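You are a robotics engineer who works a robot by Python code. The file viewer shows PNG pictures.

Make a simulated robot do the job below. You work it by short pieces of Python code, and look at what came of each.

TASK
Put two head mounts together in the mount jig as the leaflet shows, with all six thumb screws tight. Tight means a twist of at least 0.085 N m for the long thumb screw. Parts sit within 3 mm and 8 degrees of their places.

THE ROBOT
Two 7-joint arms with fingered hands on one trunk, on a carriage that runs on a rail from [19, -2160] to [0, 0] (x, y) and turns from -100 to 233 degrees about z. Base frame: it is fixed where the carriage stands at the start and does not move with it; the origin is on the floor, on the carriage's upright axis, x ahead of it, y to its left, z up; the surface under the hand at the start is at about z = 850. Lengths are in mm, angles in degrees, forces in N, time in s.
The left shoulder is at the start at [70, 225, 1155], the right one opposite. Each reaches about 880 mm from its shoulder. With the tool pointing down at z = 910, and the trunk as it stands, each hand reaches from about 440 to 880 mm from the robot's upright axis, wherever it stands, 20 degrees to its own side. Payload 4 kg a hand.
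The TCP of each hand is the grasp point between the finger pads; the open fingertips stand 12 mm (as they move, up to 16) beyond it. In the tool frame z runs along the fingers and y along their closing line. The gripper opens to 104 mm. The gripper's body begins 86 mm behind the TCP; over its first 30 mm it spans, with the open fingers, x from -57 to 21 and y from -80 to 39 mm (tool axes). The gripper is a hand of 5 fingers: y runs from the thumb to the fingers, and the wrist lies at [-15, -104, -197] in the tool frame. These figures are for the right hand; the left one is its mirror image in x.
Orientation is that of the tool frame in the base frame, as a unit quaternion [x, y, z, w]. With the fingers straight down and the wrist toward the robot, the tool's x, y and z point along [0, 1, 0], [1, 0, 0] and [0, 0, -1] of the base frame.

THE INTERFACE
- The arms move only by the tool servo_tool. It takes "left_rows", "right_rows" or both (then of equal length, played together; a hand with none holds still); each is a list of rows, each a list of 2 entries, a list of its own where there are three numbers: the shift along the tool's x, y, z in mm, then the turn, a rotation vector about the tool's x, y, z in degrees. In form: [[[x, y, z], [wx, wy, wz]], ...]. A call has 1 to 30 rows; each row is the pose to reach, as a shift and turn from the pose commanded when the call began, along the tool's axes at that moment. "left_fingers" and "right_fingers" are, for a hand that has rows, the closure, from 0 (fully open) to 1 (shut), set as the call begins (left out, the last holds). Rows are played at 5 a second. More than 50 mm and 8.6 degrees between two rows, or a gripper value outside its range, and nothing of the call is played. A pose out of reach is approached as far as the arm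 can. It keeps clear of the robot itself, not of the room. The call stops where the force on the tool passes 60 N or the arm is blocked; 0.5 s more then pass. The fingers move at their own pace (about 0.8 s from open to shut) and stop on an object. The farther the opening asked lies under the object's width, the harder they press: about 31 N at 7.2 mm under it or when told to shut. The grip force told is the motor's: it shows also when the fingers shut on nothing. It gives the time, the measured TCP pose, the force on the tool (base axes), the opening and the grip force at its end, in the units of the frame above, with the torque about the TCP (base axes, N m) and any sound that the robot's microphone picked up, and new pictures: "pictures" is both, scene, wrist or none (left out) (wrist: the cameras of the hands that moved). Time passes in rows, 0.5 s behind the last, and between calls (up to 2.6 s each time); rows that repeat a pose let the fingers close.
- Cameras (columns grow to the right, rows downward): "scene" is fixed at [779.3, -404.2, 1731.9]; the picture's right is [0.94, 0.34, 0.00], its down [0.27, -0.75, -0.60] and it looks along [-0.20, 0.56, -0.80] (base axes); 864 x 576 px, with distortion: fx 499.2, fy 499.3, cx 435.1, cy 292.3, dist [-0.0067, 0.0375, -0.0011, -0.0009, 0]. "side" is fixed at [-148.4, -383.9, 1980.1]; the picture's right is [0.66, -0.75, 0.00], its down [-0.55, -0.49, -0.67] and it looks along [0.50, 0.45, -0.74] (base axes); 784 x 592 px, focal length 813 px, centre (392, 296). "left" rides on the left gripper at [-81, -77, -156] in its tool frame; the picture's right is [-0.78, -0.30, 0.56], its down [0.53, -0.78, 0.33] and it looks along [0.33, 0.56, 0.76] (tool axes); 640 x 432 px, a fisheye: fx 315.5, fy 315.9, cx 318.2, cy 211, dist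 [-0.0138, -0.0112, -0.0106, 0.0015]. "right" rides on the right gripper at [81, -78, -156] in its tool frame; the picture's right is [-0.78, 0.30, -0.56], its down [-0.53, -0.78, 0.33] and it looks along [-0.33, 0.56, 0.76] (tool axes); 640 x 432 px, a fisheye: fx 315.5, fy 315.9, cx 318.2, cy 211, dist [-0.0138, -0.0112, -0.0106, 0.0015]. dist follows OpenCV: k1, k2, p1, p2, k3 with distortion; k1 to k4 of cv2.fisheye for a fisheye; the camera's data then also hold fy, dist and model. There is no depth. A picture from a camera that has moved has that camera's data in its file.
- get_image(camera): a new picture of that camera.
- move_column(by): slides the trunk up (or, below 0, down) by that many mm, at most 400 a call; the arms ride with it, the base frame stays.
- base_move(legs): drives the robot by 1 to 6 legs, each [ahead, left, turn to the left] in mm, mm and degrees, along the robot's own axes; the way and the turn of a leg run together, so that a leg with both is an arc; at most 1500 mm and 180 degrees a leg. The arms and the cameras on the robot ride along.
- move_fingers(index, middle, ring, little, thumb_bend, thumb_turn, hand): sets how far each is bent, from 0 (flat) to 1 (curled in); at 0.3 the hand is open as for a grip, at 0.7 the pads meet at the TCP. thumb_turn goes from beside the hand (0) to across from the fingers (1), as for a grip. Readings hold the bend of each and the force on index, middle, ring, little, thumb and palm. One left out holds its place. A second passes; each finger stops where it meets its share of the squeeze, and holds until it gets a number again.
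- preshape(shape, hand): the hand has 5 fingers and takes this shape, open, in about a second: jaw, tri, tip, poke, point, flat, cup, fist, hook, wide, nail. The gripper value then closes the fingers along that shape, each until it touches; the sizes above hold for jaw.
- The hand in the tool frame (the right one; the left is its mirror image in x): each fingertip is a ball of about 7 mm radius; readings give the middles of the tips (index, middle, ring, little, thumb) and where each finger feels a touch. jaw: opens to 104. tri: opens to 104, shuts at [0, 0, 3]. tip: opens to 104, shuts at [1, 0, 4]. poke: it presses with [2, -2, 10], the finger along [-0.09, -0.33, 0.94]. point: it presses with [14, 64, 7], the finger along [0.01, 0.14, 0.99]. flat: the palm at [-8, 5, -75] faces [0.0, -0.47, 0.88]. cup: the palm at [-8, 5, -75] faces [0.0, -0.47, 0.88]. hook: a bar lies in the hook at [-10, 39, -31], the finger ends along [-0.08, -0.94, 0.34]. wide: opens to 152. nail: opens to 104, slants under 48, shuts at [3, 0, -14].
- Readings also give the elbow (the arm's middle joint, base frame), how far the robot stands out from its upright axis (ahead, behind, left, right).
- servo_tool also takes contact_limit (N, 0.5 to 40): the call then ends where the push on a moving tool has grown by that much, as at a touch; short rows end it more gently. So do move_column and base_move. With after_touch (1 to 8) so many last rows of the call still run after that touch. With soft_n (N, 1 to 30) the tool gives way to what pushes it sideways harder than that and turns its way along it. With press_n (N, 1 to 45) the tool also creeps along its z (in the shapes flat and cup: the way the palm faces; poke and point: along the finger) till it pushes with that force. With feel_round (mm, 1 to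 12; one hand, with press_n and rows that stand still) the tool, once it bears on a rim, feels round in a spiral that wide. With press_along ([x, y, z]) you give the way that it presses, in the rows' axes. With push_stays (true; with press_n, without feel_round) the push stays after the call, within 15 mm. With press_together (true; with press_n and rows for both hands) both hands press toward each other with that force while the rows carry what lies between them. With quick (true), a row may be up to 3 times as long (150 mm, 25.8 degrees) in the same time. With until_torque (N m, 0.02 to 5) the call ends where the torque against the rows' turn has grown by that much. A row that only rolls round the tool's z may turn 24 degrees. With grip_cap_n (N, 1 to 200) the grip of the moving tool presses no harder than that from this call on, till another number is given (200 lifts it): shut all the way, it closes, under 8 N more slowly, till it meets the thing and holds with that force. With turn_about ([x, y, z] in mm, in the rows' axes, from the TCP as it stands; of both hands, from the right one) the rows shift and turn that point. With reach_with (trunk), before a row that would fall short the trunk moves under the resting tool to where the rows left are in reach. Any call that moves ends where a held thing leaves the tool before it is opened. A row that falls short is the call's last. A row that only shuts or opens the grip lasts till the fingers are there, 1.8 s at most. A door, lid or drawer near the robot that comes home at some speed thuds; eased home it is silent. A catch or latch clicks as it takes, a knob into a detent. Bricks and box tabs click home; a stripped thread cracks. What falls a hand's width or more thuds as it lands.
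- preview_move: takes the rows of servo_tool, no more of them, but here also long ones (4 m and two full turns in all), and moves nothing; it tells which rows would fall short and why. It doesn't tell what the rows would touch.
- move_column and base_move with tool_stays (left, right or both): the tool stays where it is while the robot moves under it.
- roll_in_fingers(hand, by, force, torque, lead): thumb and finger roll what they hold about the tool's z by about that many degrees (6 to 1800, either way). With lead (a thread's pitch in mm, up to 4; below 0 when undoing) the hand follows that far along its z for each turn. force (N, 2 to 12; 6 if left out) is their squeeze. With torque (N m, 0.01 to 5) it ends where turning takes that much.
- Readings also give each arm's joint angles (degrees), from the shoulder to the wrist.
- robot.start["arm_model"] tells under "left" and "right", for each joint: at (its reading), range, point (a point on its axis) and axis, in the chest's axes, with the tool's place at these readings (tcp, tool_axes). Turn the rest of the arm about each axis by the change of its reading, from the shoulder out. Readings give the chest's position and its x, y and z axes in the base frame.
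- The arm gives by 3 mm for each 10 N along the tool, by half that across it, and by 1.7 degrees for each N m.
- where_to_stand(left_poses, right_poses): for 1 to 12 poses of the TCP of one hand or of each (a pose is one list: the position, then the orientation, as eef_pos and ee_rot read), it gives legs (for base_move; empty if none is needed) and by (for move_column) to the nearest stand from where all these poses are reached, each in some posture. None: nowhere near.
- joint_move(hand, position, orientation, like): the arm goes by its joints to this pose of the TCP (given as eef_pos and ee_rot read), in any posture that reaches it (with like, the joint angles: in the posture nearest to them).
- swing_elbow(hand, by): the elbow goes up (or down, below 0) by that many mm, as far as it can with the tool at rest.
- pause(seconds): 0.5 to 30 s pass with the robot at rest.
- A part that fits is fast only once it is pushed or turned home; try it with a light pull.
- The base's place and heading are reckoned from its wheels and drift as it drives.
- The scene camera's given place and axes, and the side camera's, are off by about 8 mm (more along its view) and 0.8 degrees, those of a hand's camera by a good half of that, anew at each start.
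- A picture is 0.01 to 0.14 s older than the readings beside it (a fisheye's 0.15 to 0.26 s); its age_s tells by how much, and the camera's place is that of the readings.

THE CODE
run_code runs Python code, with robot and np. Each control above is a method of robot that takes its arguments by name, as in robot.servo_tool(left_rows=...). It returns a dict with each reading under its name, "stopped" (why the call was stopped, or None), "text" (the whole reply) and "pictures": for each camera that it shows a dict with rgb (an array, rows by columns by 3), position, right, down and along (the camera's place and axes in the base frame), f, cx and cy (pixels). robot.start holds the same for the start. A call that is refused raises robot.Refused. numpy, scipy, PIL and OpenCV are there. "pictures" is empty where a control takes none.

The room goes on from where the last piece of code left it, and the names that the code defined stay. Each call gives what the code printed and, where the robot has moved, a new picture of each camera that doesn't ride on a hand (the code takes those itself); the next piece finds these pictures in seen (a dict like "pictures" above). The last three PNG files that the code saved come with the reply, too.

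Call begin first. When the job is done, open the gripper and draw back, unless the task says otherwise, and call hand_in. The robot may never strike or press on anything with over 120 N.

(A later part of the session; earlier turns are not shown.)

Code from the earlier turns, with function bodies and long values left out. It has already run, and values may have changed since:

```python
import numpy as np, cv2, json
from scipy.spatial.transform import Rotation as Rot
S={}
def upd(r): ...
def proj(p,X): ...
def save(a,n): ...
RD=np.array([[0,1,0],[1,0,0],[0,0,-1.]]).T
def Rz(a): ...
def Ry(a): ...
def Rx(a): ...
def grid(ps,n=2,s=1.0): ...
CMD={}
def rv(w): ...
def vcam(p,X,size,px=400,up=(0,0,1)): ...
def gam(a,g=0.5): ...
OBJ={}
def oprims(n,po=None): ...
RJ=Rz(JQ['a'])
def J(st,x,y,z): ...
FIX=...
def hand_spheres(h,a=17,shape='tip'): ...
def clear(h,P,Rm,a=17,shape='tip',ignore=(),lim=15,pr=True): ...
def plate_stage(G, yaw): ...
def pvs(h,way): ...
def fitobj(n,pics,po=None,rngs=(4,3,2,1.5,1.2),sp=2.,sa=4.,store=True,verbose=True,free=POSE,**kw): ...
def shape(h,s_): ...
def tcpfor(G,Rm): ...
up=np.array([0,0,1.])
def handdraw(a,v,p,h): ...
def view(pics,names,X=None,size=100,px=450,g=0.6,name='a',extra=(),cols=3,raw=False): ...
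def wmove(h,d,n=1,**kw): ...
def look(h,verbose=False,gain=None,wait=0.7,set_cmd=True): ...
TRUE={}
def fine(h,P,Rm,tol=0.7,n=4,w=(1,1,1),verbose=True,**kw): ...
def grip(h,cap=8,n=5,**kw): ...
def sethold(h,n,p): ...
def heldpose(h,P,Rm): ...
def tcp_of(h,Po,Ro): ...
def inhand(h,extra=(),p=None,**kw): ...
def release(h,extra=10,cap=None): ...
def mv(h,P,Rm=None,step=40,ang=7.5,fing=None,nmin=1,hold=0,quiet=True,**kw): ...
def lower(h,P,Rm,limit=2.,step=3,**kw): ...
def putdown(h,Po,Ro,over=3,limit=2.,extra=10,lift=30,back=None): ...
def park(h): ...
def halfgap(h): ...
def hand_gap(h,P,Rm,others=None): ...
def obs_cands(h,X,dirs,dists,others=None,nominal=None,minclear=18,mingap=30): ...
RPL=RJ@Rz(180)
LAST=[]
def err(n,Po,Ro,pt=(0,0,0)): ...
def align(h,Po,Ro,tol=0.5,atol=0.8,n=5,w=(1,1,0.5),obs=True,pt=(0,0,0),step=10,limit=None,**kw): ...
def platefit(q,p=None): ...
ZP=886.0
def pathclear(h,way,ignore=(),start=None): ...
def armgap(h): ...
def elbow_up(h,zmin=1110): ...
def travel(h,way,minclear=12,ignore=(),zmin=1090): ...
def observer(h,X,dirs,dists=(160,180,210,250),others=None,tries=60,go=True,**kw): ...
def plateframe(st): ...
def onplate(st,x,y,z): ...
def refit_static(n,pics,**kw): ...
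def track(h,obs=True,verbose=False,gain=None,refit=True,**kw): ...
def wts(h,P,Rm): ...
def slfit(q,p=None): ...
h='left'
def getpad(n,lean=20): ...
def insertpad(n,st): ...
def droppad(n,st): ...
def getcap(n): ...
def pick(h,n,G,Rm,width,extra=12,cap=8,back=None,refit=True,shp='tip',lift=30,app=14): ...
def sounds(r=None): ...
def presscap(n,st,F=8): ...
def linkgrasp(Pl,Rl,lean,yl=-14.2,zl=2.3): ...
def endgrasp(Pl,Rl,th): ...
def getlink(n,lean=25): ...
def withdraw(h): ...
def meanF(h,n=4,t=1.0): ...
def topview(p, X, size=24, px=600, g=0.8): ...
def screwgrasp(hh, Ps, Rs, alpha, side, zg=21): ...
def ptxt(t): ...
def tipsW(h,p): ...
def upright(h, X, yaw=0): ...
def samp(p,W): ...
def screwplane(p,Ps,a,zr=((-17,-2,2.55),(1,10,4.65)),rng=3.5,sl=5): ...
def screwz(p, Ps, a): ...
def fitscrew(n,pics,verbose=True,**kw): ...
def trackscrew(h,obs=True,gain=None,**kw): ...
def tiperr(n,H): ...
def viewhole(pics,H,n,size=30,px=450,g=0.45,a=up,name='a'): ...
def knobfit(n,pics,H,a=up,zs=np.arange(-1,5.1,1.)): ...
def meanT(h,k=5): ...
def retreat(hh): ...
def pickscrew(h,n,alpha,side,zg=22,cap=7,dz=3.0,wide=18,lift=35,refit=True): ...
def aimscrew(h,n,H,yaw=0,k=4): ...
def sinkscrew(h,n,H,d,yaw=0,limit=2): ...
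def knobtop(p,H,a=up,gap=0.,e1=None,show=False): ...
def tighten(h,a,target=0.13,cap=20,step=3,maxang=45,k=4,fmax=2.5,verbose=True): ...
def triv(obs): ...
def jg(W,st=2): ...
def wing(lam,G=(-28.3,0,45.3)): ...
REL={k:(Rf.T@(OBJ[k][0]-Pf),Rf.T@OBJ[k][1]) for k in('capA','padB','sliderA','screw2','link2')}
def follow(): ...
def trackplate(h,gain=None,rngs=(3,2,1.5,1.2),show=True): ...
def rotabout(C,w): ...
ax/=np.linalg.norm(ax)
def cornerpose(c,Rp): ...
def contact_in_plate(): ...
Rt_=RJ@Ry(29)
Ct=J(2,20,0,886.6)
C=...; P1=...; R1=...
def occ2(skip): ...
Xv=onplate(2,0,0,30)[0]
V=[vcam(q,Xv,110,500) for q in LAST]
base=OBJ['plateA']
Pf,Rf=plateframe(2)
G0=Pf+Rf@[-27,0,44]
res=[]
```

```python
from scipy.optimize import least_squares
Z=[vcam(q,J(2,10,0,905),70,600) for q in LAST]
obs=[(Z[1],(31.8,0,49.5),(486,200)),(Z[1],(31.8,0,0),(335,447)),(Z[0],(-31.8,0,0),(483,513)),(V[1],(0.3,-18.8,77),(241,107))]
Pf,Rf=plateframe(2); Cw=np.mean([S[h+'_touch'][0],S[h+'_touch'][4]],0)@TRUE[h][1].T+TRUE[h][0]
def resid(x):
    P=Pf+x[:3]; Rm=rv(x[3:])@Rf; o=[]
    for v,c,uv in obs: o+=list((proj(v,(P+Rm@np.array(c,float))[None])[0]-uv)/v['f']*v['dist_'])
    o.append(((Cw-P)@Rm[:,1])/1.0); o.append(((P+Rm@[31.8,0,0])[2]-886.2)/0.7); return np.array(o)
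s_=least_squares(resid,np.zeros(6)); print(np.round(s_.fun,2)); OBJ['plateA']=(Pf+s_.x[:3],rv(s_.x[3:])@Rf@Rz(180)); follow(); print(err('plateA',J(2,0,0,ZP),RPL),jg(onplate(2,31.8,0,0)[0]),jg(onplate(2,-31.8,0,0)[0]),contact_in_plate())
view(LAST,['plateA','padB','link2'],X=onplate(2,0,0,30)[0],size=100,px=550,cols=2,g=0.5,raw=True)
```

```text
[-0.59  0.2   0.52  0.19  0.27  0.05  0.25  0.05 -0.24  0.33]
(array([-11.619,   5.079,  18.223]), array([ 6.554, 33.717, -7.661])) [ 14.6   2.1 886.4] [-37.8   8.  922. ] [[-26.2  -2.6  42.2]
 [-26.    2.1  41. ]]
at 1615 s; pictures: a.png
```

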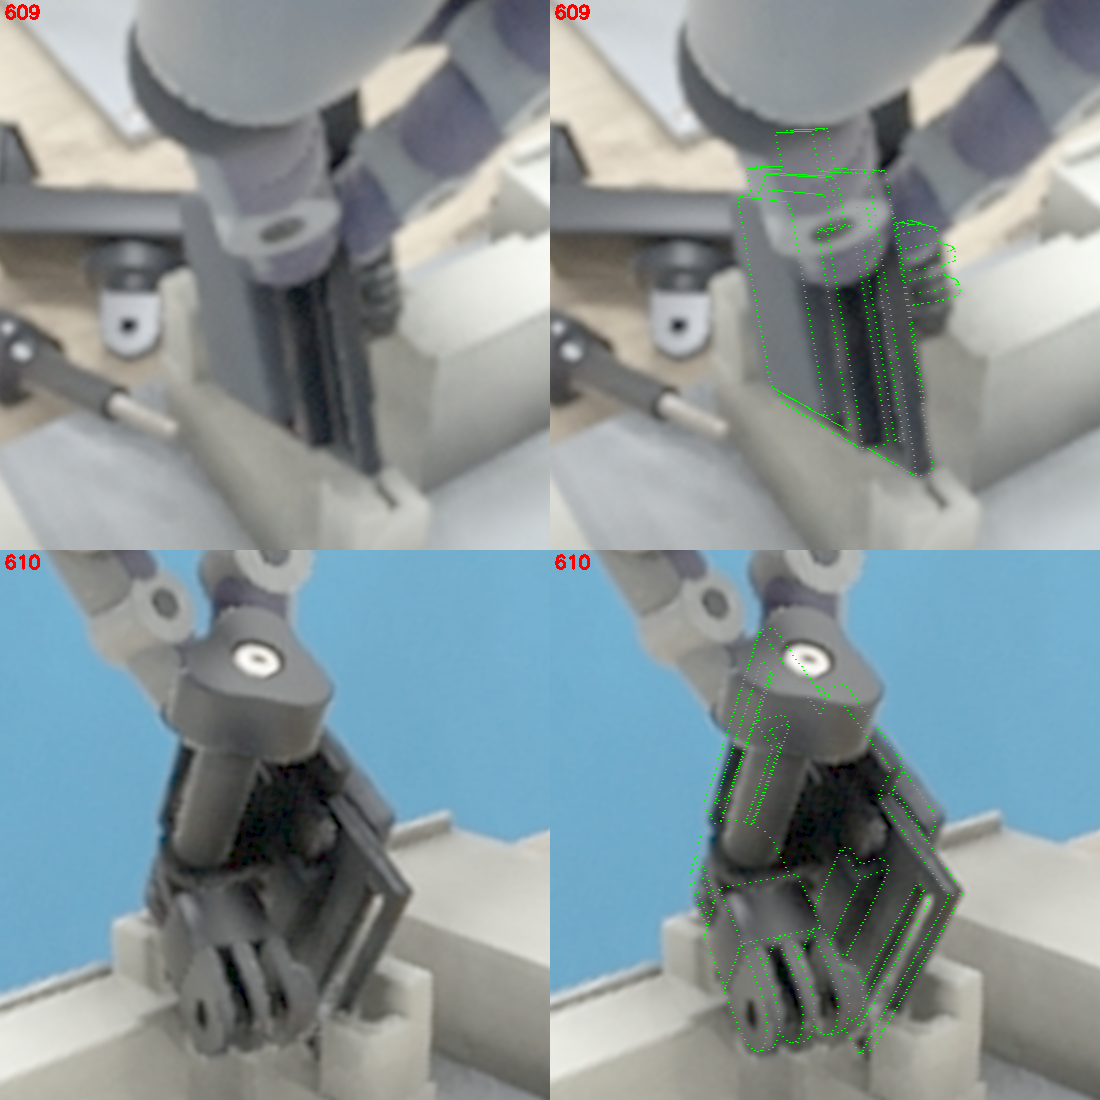

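```python
sethold(h,'plateA',LAST[0]); grip(h,18,n=4); 
P1,R1=tcp_of(h,*cornerpose(J(2,18,0.5,888.5),RJ@Ry(28))); print(P1-CMD[h][0],Rot.from_matrix(R1@CMD[h][1].T).as_rotvec(degrees=True),pvs(h,[(P1,R1)]))
r=mv(h,P1,R1,step=1.5,ang=1.5,contact_limit=3.5); trackplate(h,gain=1 if r['stopped'] else None,show=False); print(contact_in_plate().tolist(),jg(onplate(2,31.8,0,0)[0]),sounds(r))
view(LAST,['plateA','padB','link2'],X=onplate(2,0,0,30)[0],size=100,px=550,cols=2,g=0.5,raw=True)
```

```text
grip open 0.1 force 17.9 ff [18.5, 0.1, 0.1, 0.0, 21.8, 0.0] F [0.1, -0.1, -1.1] tips [-1.8  3.5  4. ] [-0.2 -5.6  1.9] None
[-3.616 -0.871 -0.577] [-4.328 -5.705  8.872] ok
  fit plateA n 390 med 0.28 d [-0.09 -0.86 -1.31] da [ 2.1  0.8 -3.4] sd [0.11 0.13 0.13 0.37 0.28 0.18]
  plate [-10.6   1.3  16.7] [ 2.9 28.7 -2.8] F [-0.5, -1.1, -0.7] ff 19.1 22.0 touch [-0.9, 2.6, 2.0] [-0.3, -2.4, 3.0]
[[-27.4, -2.5, 43.1], [-26.7, 2.5, 42.1]] [ 17.3   0.2 887.4] []
at 1619 s; pictures: scene, side, a.png
```

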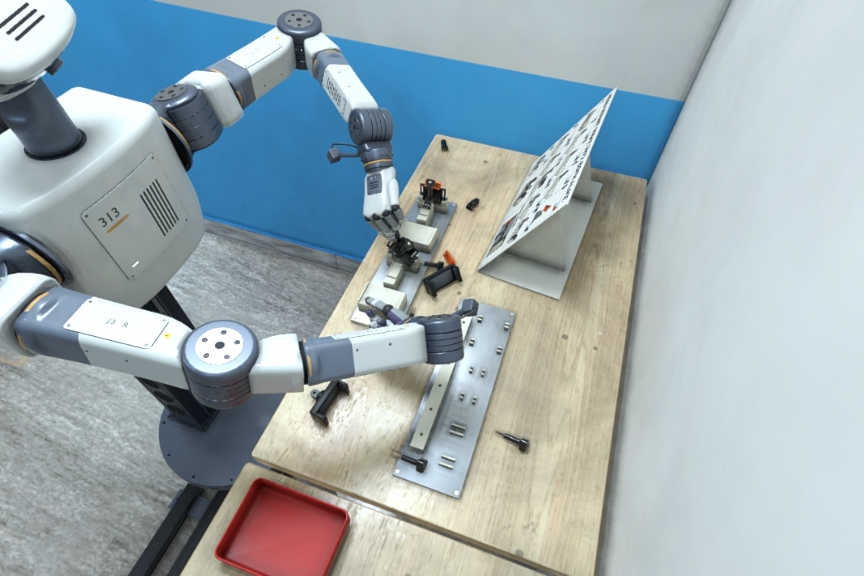

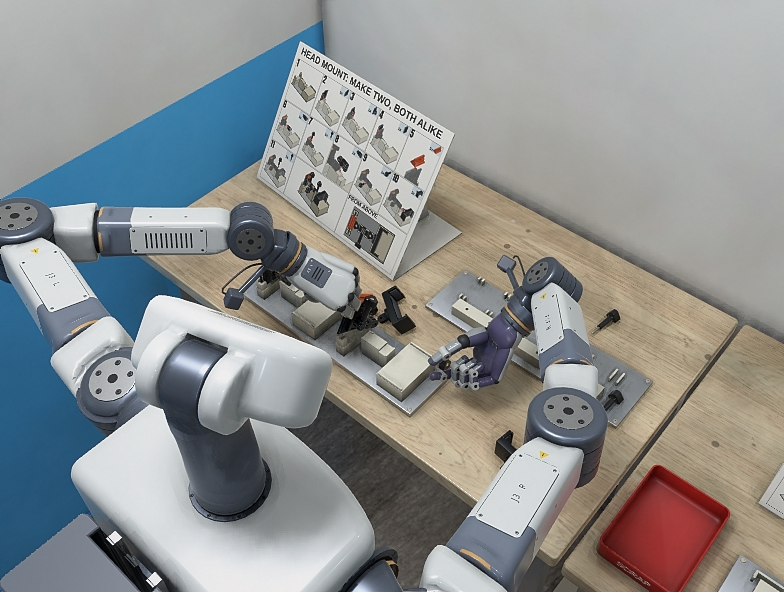

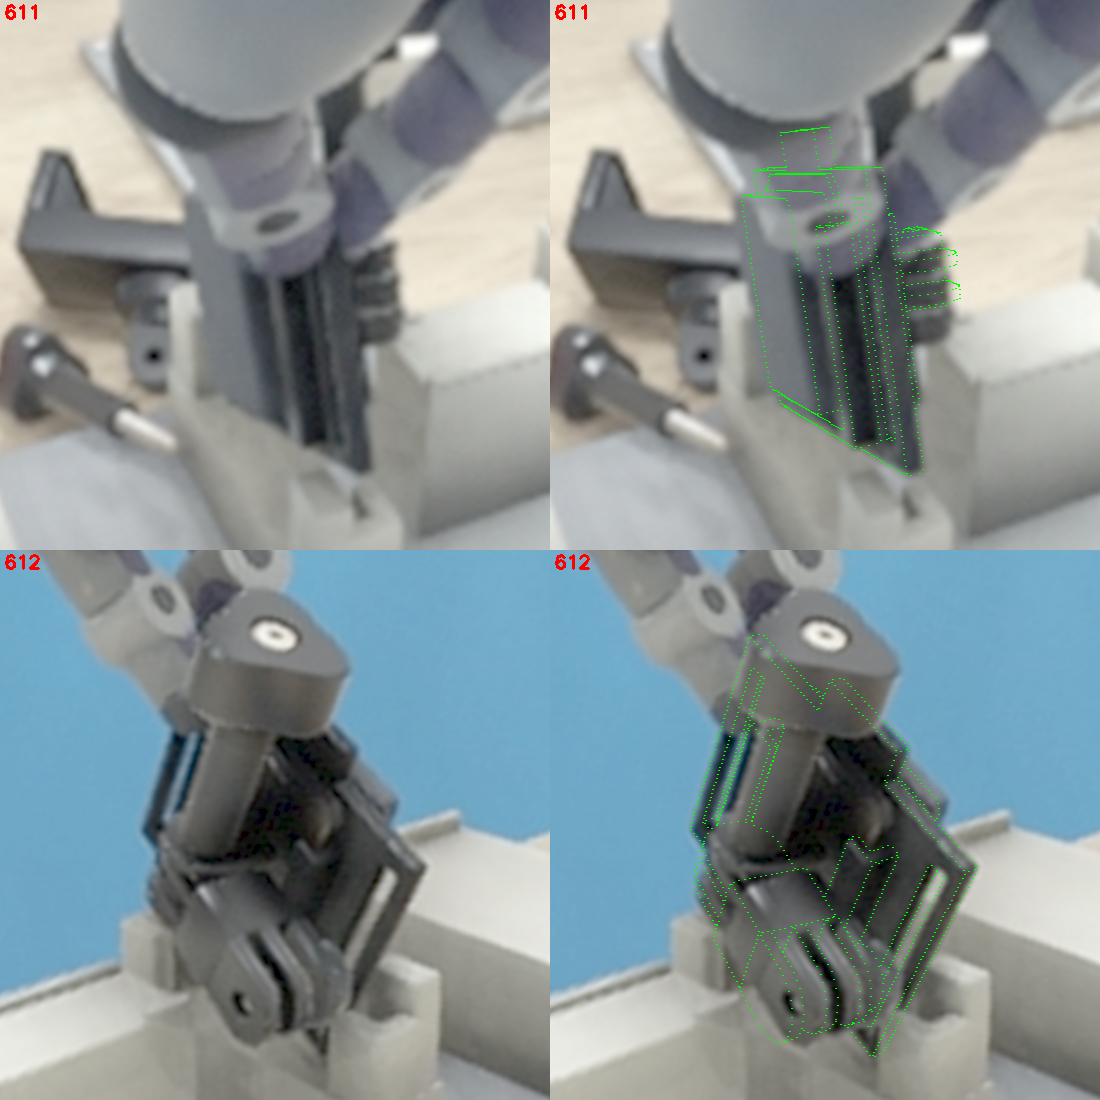

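```python
for c,roll_ in[((24,0.3,890),18),((29.3,0.3,891.5),11),((31.3,0,893.5),3)]:
    P1,R1=tcp_of(h,*cornerpose(J(2,*c),RJ@Ry(roll_))); t=pvs(h,[(P1,R1)])
    if t!='ok': print(t); break
    r=mv(h,P1,R1,step=1.5,ang=1.5,contact_limit=3); trackplate(h,gain=1 if r['stopped'] else None,show=False); print(contact_in_plate().tolist(),jg(onplate(2,31.8,0,0)[0]),jg(onplate(2,-31.8,0,0)[0]),sounds(r))
    e=jg(onplate(2,-31.8,0,0)[0])
    if r['stopped'] or abs(e[1])>2.2 or contact_in_plate()[:,0].min()<-31: break
view(LAST,['plateA','padB','link2'],X=onplate(2,0,0,30)[0],size=100,px=550,cols=2,g=0.5,raw=True)
```

```text
fit plateA n 396 med 0.28 d [-0.86 -0.1  -1.08] da [-1.1  2.2  1.3] sd [0.13 0.14 0.11 0.38 0.26 0.18]
  plate [-8.1 -1.2 12.8] [-1.2 20.1  0.9] F [1.0, -0.3, 1.8] ff 19.4 21.3 touch [-2.7, 2.2, 2.6] [-1.2, -3.2, 2.8]
[[-28.0, -2.3, 41.4], [-27.5, 3.3, 41.7]] [ 21.8  -0.8 887.8] [-37.9  -1.5 909.7] []
  [resync] err 2.8 mm 2.0 deg pos [461.1 258.9 949.7] F [-0.3, 0.3, -1.2] T [-0.02, 0.04, -0.02] stopped in row 7 (left hand): the force on the tool changed by as much as was asked; the commanded p
  fit plateA n 433 med 0.33 d [-0.8  -0.01 -1.25] da [-0.9  2.2  0.7] sd [0.15 0.16 0.11 0.37 0.26 0.19]
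  plate [-3.8 -0.6 13.1] [-1.2 14.7  0.9] F [-0.1, 0.2, -0.8] ff 19.5 20.8 touch [-2.9, 2.4, 2.9] [-1.0, -2.7, 1.8]
[[-27.9, -2.5, 41.4], [-28.2, 2.8, 42.9]] [ 26.9  -0.2 891. ] [-34.6  -1.  907.2] []
at 1626 s; pictures: scene, side, a.png
```

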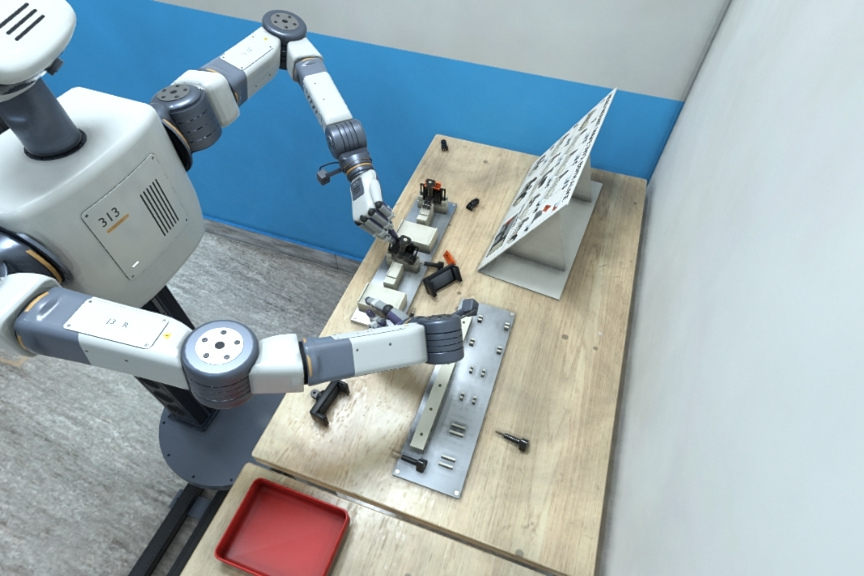

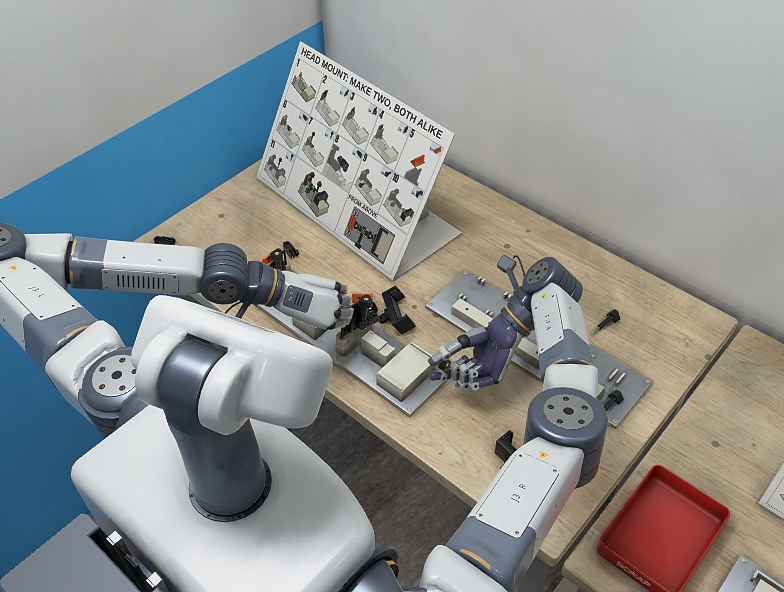

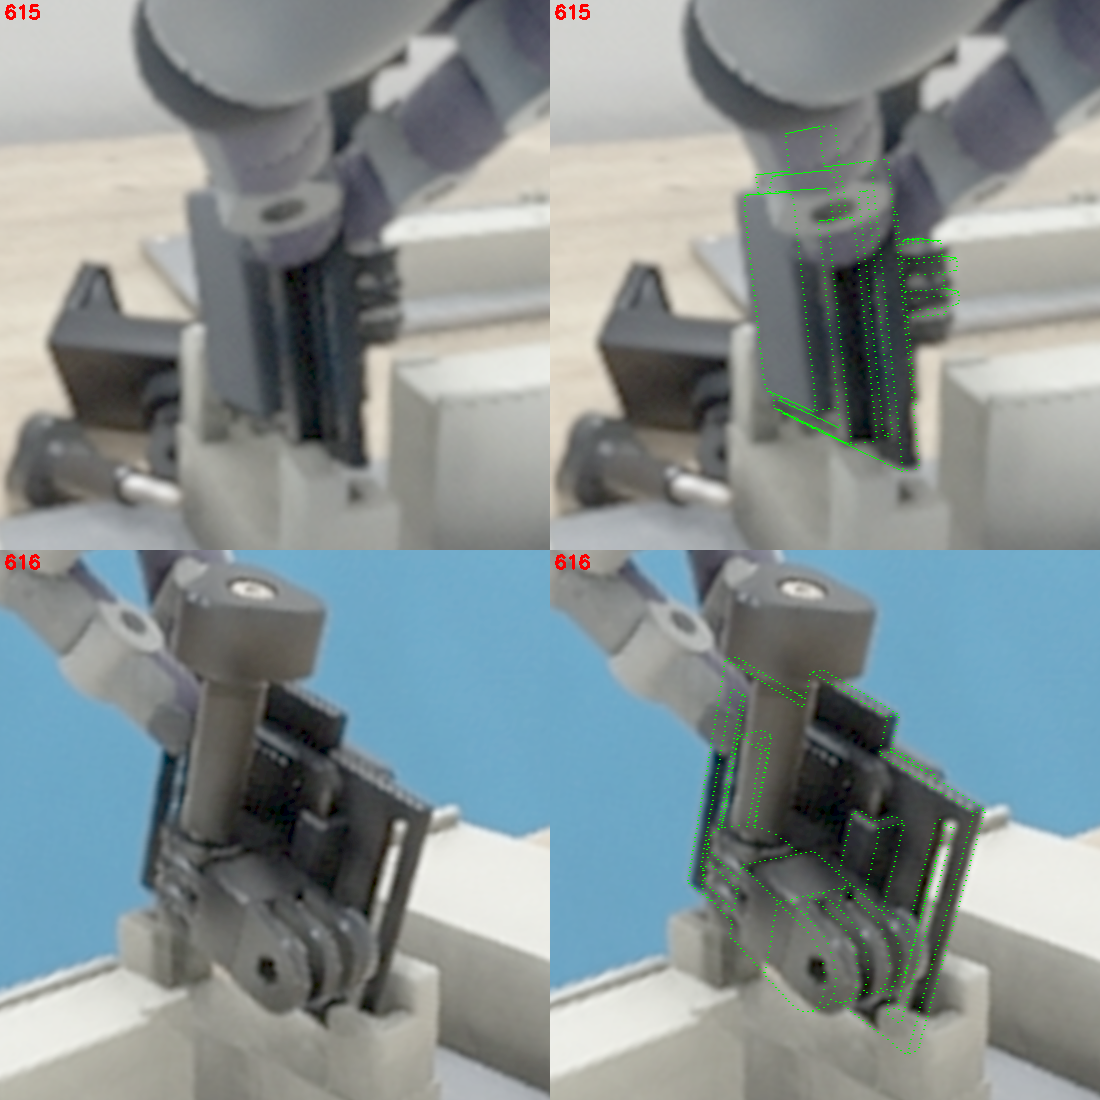

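```python
clear(h,*CMD[h],9,ignore=['plateA','padB','sliderA'],lim=40); print(armgap(h))
for c,roll_ in[((29.8,0.3,893.5),9),((31.3,0.2,894.5),3),((31.7,0,893),-1)]:
    P1,R1=tcp_of(h,*cornerpose(J(2,*c),RJ@Ry(roll_))); t=pvs(h,[(P1,R1)])
    if t!='ok': print(t); break
    r=mv(h,P1,R1,step=1.0,ang=1.0,contact_limit=3); trackplate(h,gain=1 if r['stopped'] else None,show=False); print(contact_in_plate().tolist(),jg(onplate(2,31.8,0,0)[0]),jg(onplate(2,-31.8,0,0)[0]),sounds(r))
    e=jg(onplate(2,-31.8,0,0)[0])
    if r['stopped'] or abs(e[1])>1.8 or contact_in_plate()[:,0].min()<-31: break
view(LAST,['plateA','padB','link2'],X=onplate(2,0,0,30)[0],size=100,px=550,cols=2,g=0.5,raw=True)
```

```text
clear [(11.0, 'screw2', 'index'), (13.2, 'link2', 'indextip'), (32.3, 'jig', 'thumbtip')]
(82, 'capB')
  fit plateA n 369 med 0.40 d [ 1.61 -2.03  0.5 ] da [ 0.3  2.1 -0.4] sd [0.2  0.19 0.13 0.42 0.34 0.21]
  plate [ 0.  -1.1 13.6] [ 0.5 10.8 -0.6] F [0.5, 0.1, -0.9] ff 19.6 20.7 touch [-1.5, 1.7, 2.9] [-1.4, -2.6, 2.2]
[[-29.2, 0.4, 40.7], [-30.1, 4.6, 40.4]] [ 31.3  -1.4 893.6] [-31.2  -0.8 905.5] []
  fit plateA n 259 med 0.32 d [-0.73  0.08 -0.31] da [-1.  -1.1  0.4] sd [0.26 0.22 0.17 0.48 0.45 0.25]
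  plate [-0.4 -0.3  9.4] [-0.9  2.4  0.3] F [1.0, -2.0, -0.6] ff 20.8 18.5 touch [-2.1, 1.9, 3.1] [-1.3, -2.3, 2.5]
[[-28.4, -0.1, 41.0], [-28.8, 4.2, 41.4]] [ 31.4  -0.1 894.1] [-32.2  -0.4 896.7] []
  [resync] err 2.6 mm 0.7 deg pos [451.  262.1 938.3] F [-0.2, -3.1, -0.8] T [-0.03, -0.02, -0.02] stopped in row 6 (left hand): the force on the tool changed by as much as was asked; the commanded p
  fit plateA n 284 med 0.34 d [-0.23  0.12  0.28] da [-0.7 -0.4  0.5] sd [0.27 0.2  0.14 0.44 0.4  0.23]
  plate [-0.3 -0.3  8.6] [-1.  -0.7  0.5] F [0.8, -3.3, -0.4] ff 21.8 19.8 touch [-1.0, 2.0, 2.4] [-1.4, -2.2, 3.0]
[[-28.1, -0.0, 42.2], [-28.0, 4.1, 41.1]] [ 31.5  -0.1 895. ] [-32.1  -0.6 894.2] []
at 1636 s; pictures: scene, side, a.png
```

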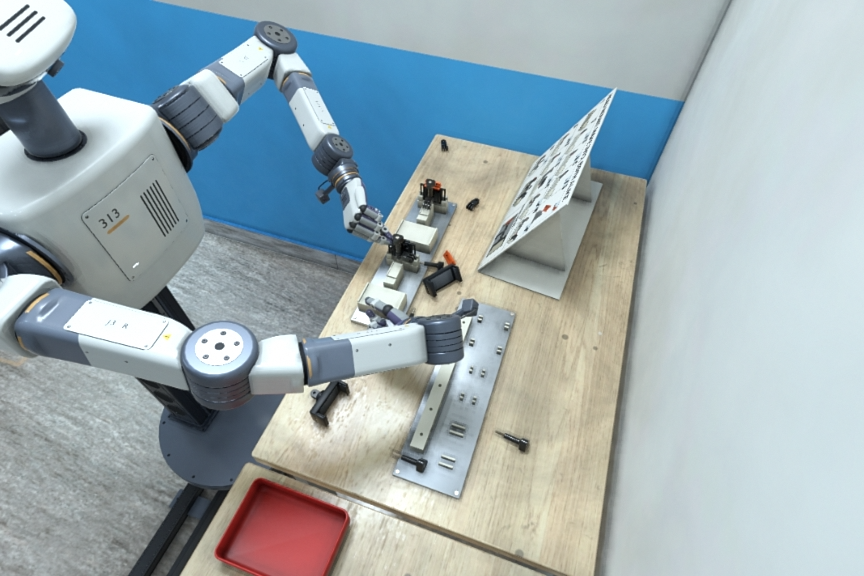

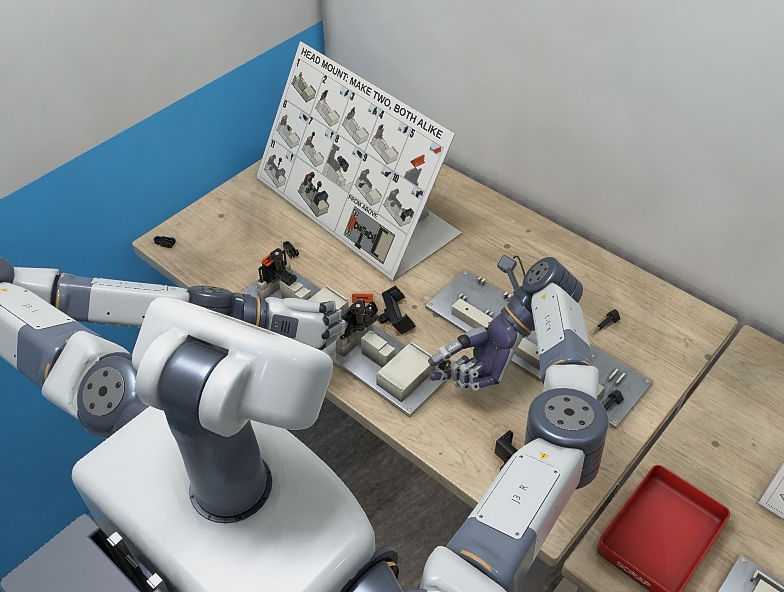

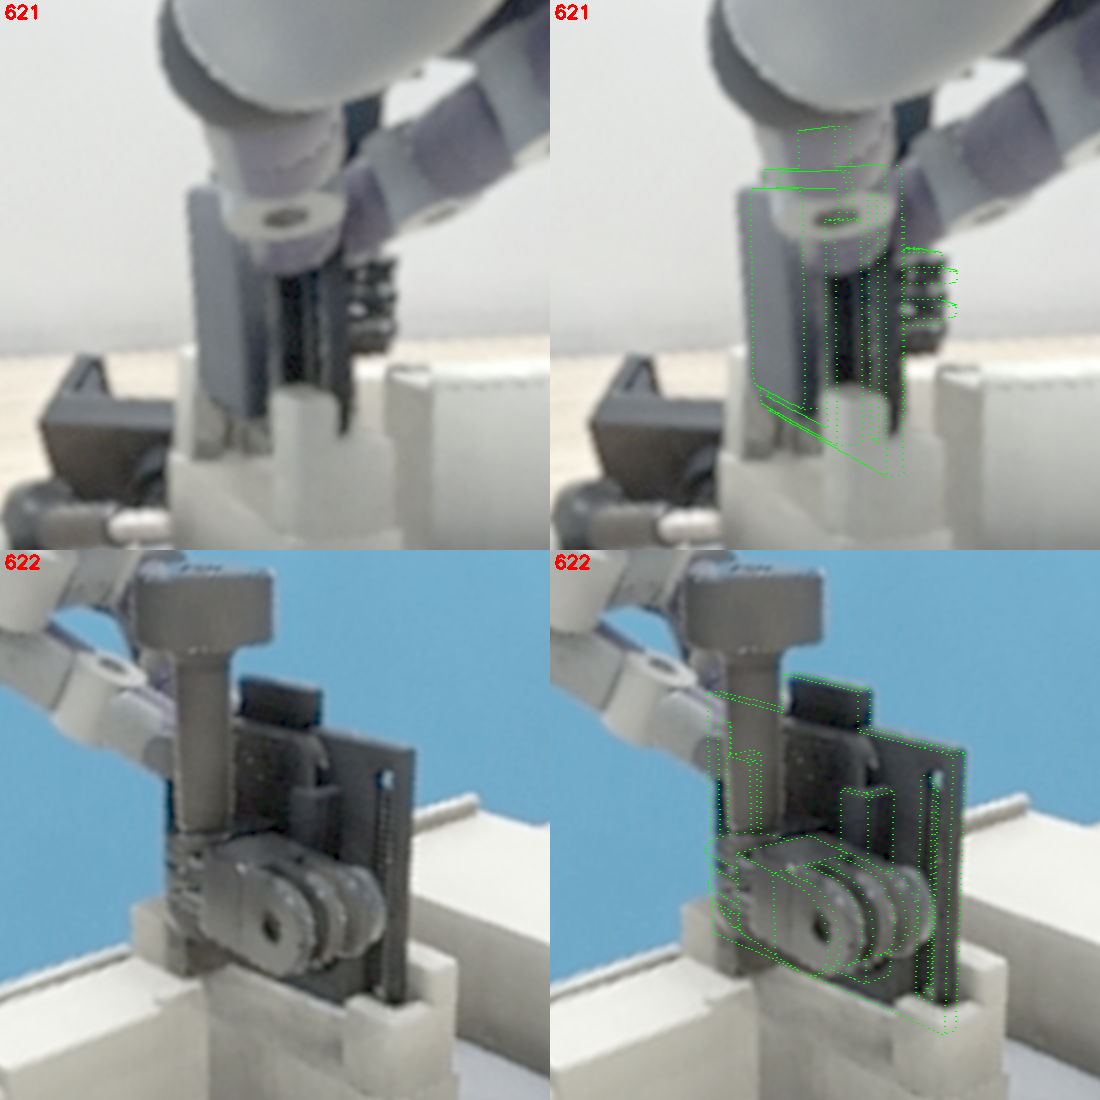

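```python
wmove(h,[0.2,-1.3,-2],2); p=look(h,gain=1); print(meanF(h,3,0.5)); OBJ['plateA']=(J(2,0,0,892.6),RPL); follow(); sethold(h,'plateA',p)
P_,R_=onplate(2,0,-17.5,25.6); OBJ['link2']=(P_,R_@Rz(90))
hr='right'; P,Rm=CMD[hr]
def pointR(yaw,lean,leanx=0): return Rx(lean)@Ry(leanx)@Rz(yaw)@RD
TIPP=np.array([14,64,0.])
for yaw in(60,75,90):
  for lean in(0,20,35):
    Rp=pointR(yaw,lean); pts=[J(2,43,0,975),J(2,43,0,918),J(2,18,-47,918)]
    way=[(P+[0,-30,100],Rm),(pts[0]-Rp@TIPP+[0,-60,50],Rp)]+[(q-Rp@TIPP,Rp) for q in pts]; print(yaw,lean,ptxt(pvs(hr,way)))
```

```text
(array([ 0.033, -1.6  ,  1.3  ]), array([0.205, 0.408, 0.327]))
60 0 ok
60 20 ok
60 35 ok
75 0 (7 rows) right hand would fall short: row 4, 5, 6, 7 (row 4: joint 7 at its end (1 is at the shoulder); short by 9.0 mm and 11.0 degrees; another post
75 20 (8 rows) right hand would fall short: row 5, 6, 7, 8 (row 5: joint 7 at its end (1 is at the shoulder); short by 10.0 mm and 14.0 degrees; another pos
75 35 (8 rows) right hand would fall short: row 5, 6, 7, 8 (row 5: joint 7 at its end (1 is at the shoulder); short by 13.0 mm and 18.0 degrees; another pos
90 0 (8 rows) right hand would fall short: row 4, 5, 6, 7, 8 (row 4: joint 7 at its end (1 is at the shoulder); short by 6.0 mm and 9.0 degrees; another po
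90 20 (8 rows) right hand would fall short: row 4, 5, 6, 7, 8 (row 4: joint 7 at its end (1 is at the shoulder); short by 4.0 mm and 4.0 degrees; another po
90 35 (8 rows) right hand would fall short: row 4, 5, 6, 7, 8 (row 4: joint 7 at its end (1 is at the shoulder); short by 3.0 mm and 5.0 degrees; another po
at 1639 s; pictures: scene, side
```

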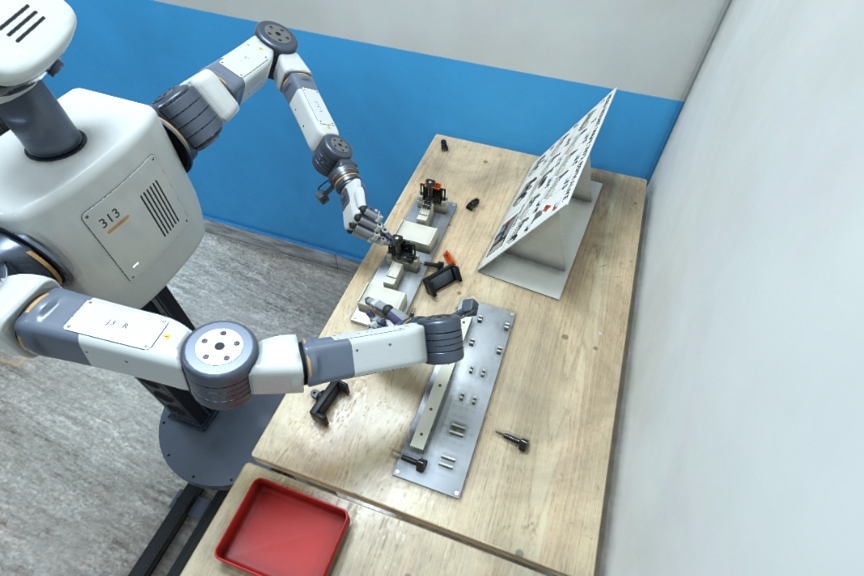

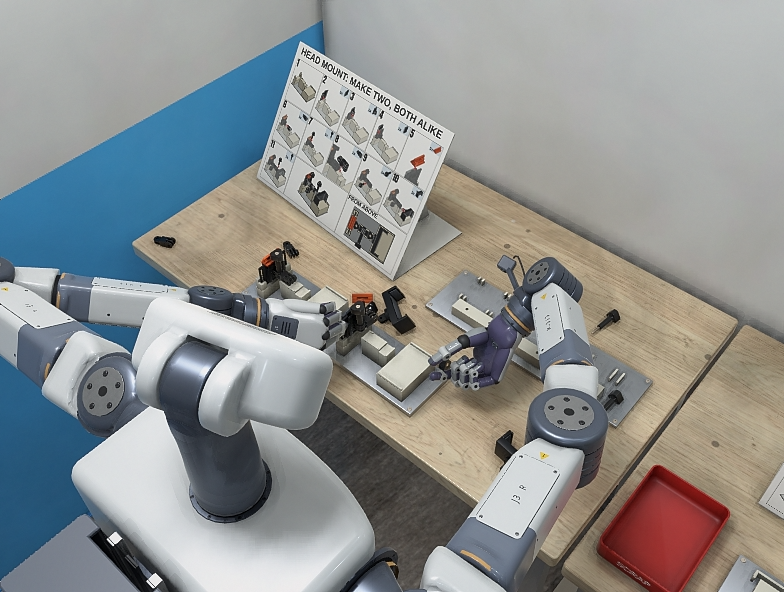

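```python
for yaw in(40,50,60,70):
  for lx in(15,25,35):
    Rp=pointR(yaw,10,lx); pts=[J(2,55,0,975),J(2,43,0,918),J(2,18,-47,918)]
    way=[(P+[0,-30,100],Rm),(pts[0]-Rp@TIPP+[0,-60,50],Rp)]+[(q-Rp@TIPP,Rp) for q in pts]; print(yaw,lx,ptxt(pvs(hr,way)))
mv(hr,P+[10,-30,90],Rm); print(S[h+'_wrist_force']); shape(hr,'point'); print(S[hr+'_fingertips'],S[hr+'_bend'],S[h+'_wrist_force'],S[h+'_finger forces'])
```

```text
40 15 ok
40 25 ok
40 35 ok
50 15 ok
50 25 ok
50 35 ok
60 15 ok
60 25 (7 rows) right hand would fall short: row 5, 6 (row 5: joint 7 at its end (1 is at the shoulder); short by 26.0 mm and 0.0 degrees; another posture of
60 35 (7 rows) right hand would fall short: row 5, 6, 7 (row 5: joint 7 at its end (1 is at the shoulder); short by 70.0 mm and 2.0 degrees; another posture
70 15 (7 rows) right hand would fall short: row 4, 5, 6, 7 (row 4: joint 7 at its end (1 is at the shoulder); short by 11.0 mm and 13.0 degrees; another pos
70 25 (7 rows) right hand would fall short: row 4, 5, 6, 7 (row 4: joint 7 at its end (1 is at the shoulder); short by 14.0 mm and 16.0 degrees; another pos
70 35 (7 rows) right hand would fall short: row 4, 5, 6, 7 (row 4: joint 7 at its end (1 is at the shoulder); short by 15.0 mm and 18.0 degrees; another pos
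[0.6, -1.4, 0.8]
[[13.7, 67.9, -2.2], [-9.0, -6.7, -53.2], [-24.9, -10.6, -56.1], [-38.2, -11.3, -61.7], [17.2, 41.0, -25.1]] [0.24, 0.97, 0.96, 0.96, 0.87, 0.53] [0.5, -1.9, -0.5] [21.9, 0.0, 0.0, 0.1, 23.5, 0.0]
at 1641 s; pictures: scene, side
```

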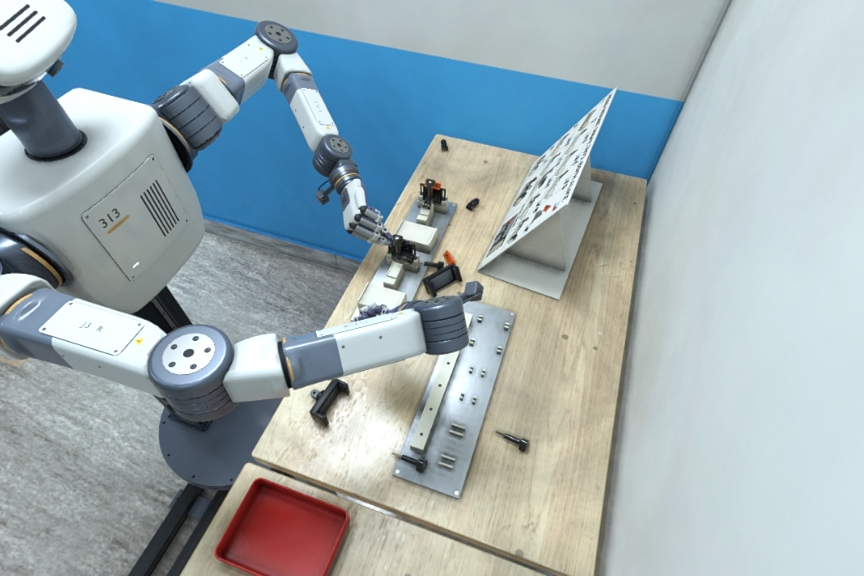

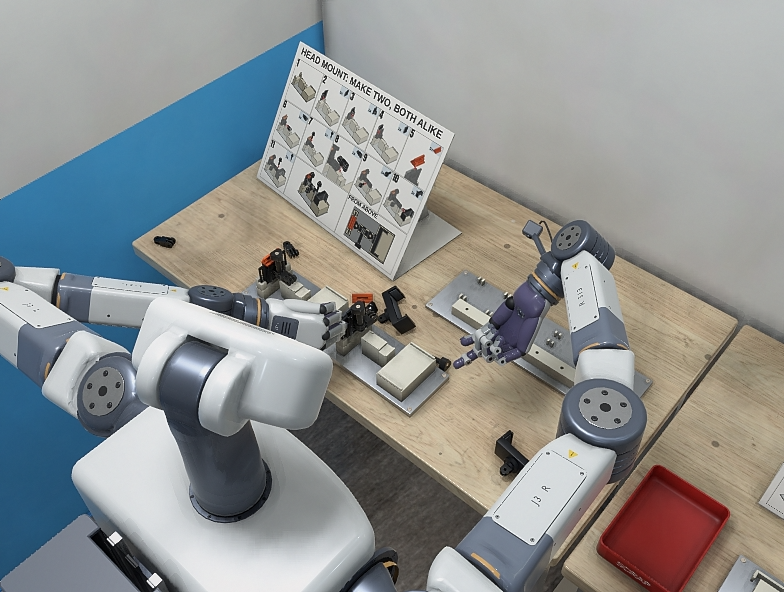

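```python
upd(robot.pause(seconds=1)); T=np.array(S[hr+'_fingertips']); print(T); TIPP=T[0].copy()
_hs=hand_spheres
def hand_spheres(h,a=17,shape='tip'):
    nm,X,r=_hs(h,a,shape)
    if S[h+'_shape']!='point': return nm,X,r
    k=[i for i,x in enumerate(nm) if not x.startswith(('index','thumb'))]; nm=[nm[i] for i in k]; X=list(X[k]); r=list(r[k]); sg=np.array([1 if h=='right' else -1,1,1])
    def seg(name,A,B,ra,rb,n=4):
        for t in np.linspace(0,1,n): nm.append(name); X.append((np.array(A)*(1-t)+np.array(B)*t)*sg); r.append(ra*(1-t)+rb*t)
    seg('indextip',TIPP,TIPP+[0,0,1],7.5,7.5,2); seg('index',TIPP+[0,-1,-6],(13,61,-20),8,8.5,3); seg('index',(13,61,-20),(12,54,-45),8.5,9.5); seg('index',(12,54,-45),(8,32,-82),9.5,11)
    seg('thumb',T[4],(18,22,-22),9,10); seg('thumb',(18,22,-22),(16,-15,-45),10,14); seg('thumb',(16,-15,-45),(3,-60,-100),14,22)
    return nm,np.array(X),np.array(r)
PV=np.array([0,-17.3]); ZL=892.6+25.6
def arcpt(th,al=31,ac=18.3):
    t=np.radians(th); q=PV+al*np.array([np.sin(t),-np.cos(t)])+ac*np.array([np.cos(t),np.sin(t)]); return J(2,q[0],q[1],ZL+0.5)
path=[J(2,60,0,975),J(2,46,0,ZL+0.5),J(2,41.5,-4,ZL+0.5),J(2,39,-9,ZL+0.5),arcpt(65,33),arcpt(50),arcpt(35),arcpt(20),arcpt(5)]
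for yaw,ln,lx in[(50,10,30),(45,5,35),(55,10,22)]:
    Rp=pointR(yaw,ln,lx); print(yaw,ln,lx,ptxt(pvs(hr,[(path[0]-Rp@TIPP+[0,-60,50],Rp)]+[(q-Rp@TIPP,Rp) for q in path])))
    for q in path: print('  ',jg(q),clear(hr,q-Rp@TIPP,Rp,lim=10,pr=False,ignore=['link2']),round(hand_gap(hr,q-Rp@TIPP,Rp)))
```

```text
[[ 13.4  62.2   0.3]
 [ -8.8  -6.9 -58.6]
 [-25.8  -9.8 -62.8]
 [-36.8  -9.9 -66.8]
 [ 16.3  30.8 -27. ]]
50 10 30 ok
   [ 60.   0. 975.] [] 77
   [ 46.    0.  918.7] [(3.7, 'jig', 'indextip'), (6.2, 'plateA', 'indextip')] 50
   [ 41.5  -4.  918.7] [(1.7, 'plateA', 'indextip'), (3.7, 'jig', 'indextip')] 48
   [ 39.   -9.  918.7] [(-0.1, 'plateA', 'indextip'), (4.1, 'jig', 'indextip')] 49
   [ 37.6 -14.7 918.7] [(5.6, 'plateA', 'indextip'), (9.8, 'jig', 'indextip')] 51
   [ 35.5 -23.2 918.7] [(8.9, 'plateA', 'indextip')] 53
   [ 32.8 -32.2 918.7] [] 54
   [ 27.8 -40.2 918.7] [(8.6, 'jig', 'indextip')] 53
   [ 20.9 -46.6 918.7] [(5.3, 'jig', 'indextip')] 52
45 5 35 ok
   [ 60.   0. 975.] [] 78
   [ 46.    0.  918.7] [(3.7, 'jig', 'indextip'), (6.2, 'plateA', 'indextip')] 50
   [ 41.5  -4.  918.7] [(1.7, 'plateA', 'indextip'), (3.7, 'jig', 'indextip')] 48
   [ 39.   -9.  918.7] [(-0.0, 'plateA', 'indextip'), (4.2, 'jig', 'indextip')] 48
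   [ 37.6 -14.7 918.7] [(5.6, 'plateA', 'indextip'), (9.9, 'jig', 'indextip')] 50
   [ 35.5 -23.2 918.7] [(8.8, 'plateA', 'indextip')] 53
   [ 32.8 -32.2 918.7] [] 54
   [ 27.8 -40.2 918.7] [(8.5, 'jig', 'indextip')] 53
   [ 20.9 -46.6 918.7] [(5.4, 'jig', 'indextip')] 52
55 10 22 ok
   [ 60.   0. 975.] [] 74
   [ 46.    0.  918.7] [(3.6, 'jig', 'indextip'), (6.3, 'plateA', 'indextip')] 48
   [ 41.5  -4.  918.7] [(1.8, 'plateA', 'indextip'), (3.6, 'jig', 'indextip')] 46
   [ 39.   -9.  918.7] [(-0.1, 'plateA', 'indextip'), (4.1, 'jig', 'indextip')] 47
   [ 37.6 -14.7 918.7] [(5.5, 'plateA', 'indextip'), (9.8, 'jig', 'indextip')] 50
   [ 35.5 -23.2 918.7] [(9.0, 'plateA', 'indextip')] 53
   [ 32.8 -32.2 918.7] [] 54
   [ 27.8 -40.2 918.7] [(8.7, 'jig', 'indextip')] 53
   [ 20.9 -46.6 918.7] [(5.3, 'jig', 'indextip')] 52
at 1642 s; pictures: scene, side
```

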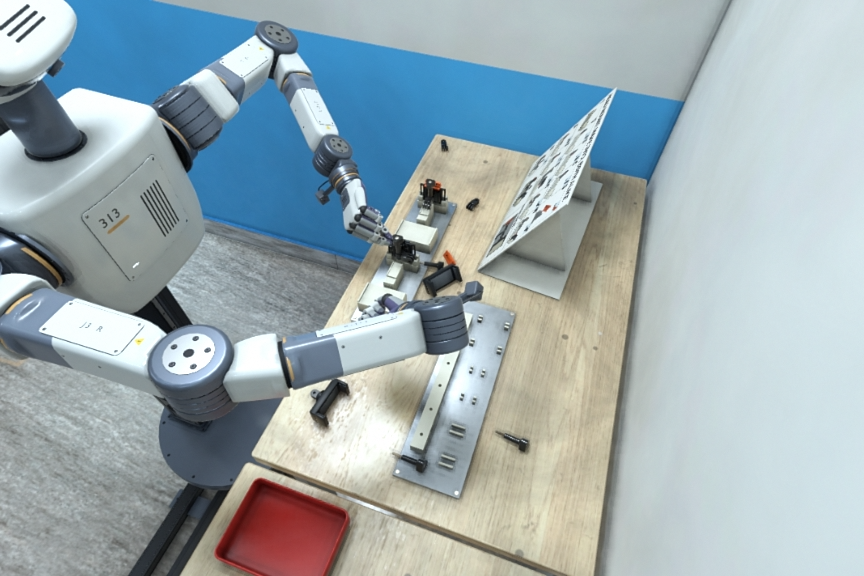

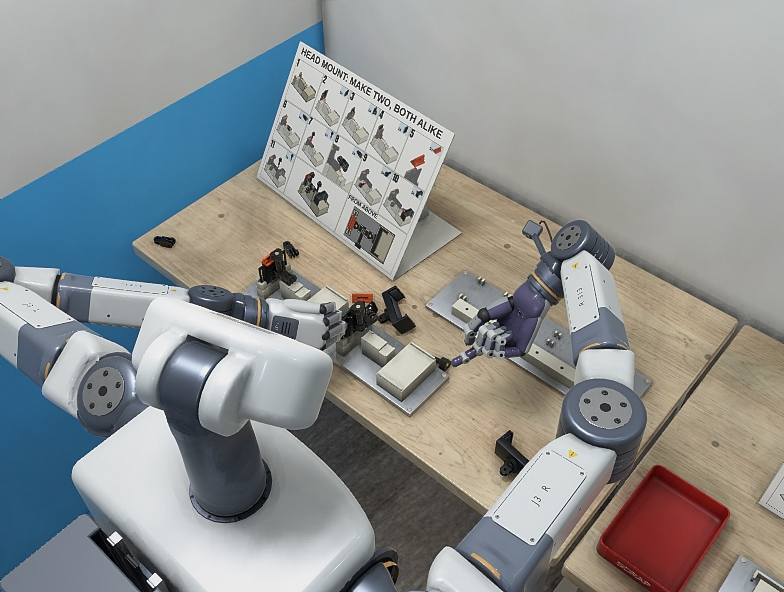

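```python
Rp=pointR(50,10,30); tp=lambda q: q-Rp@TIPP
travel(hr,[(tp(path[0])+[0,-60,50],Rp),(tp(path[0]),Rp)],minclear=15,zmin=1060); q1=look(hr,gain=1); print('left F',S[h+'_wrist_force'],S[h+'_finger forces'])
fine(hr,tp(J(2,52,0,ZL+12)),Rp,tol=1,n=2,step=10); q2=fine(hr,tp(J(2,47,-1,ZL+1)),Rp,tol=0.8,n=3,step=3,contact_limit=2); p=look(h)
def fitlinkangle(pics,angs):
    out=[]
    for a in angs:
        P_,R_=onplate(2,0,-17.4,25.6); po=fitobj('link2',pics,po=(P_,R_@Rz(a)),store=False,sp=.7,sa=4,occ=FIX['jig']+sum([oprims(k) for k in('padB','sliderA','screw2','plateA')],[])); out.append(po); print(a,jg(po[0]),np.round(Rot.from_matrix(RJ.T@po[1]).as_rotvec(degrees=True),1))
    return out
view([q1,q2,p],['link2'],X=J(2,20,-15,918),size=90,px=450,cols=2,g=0.5,raw=True); print(jg(np.array(S[hr+'_fingertips'][0])@q2['Rt'].T+q2['Pt']),S[h+'_wrist_force'])
```

```text
at [517. 202. 980.] elbow [408.8, -198.3, 1145.7] clear (24.5, 'plateA', 'indextip') arm (136, 'screw2')
left F [0.8, -1.1, -0.5] [21.8, 0.1, 0.0, 0.1, 24.2, 0.0]
  fine 2 e [0.02 0.85 0.14] ea [-0.1   0.04  0.01] nm 294
  fine 1 e [-0.22 -0.01 -0.56] ea [-0.08  0.05  0.02] nm 276
[ 46.8  -1.  918.5] [-0.4, -1.3, -0.3]
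at 1653 s; pictures: scene, side, a.png
```

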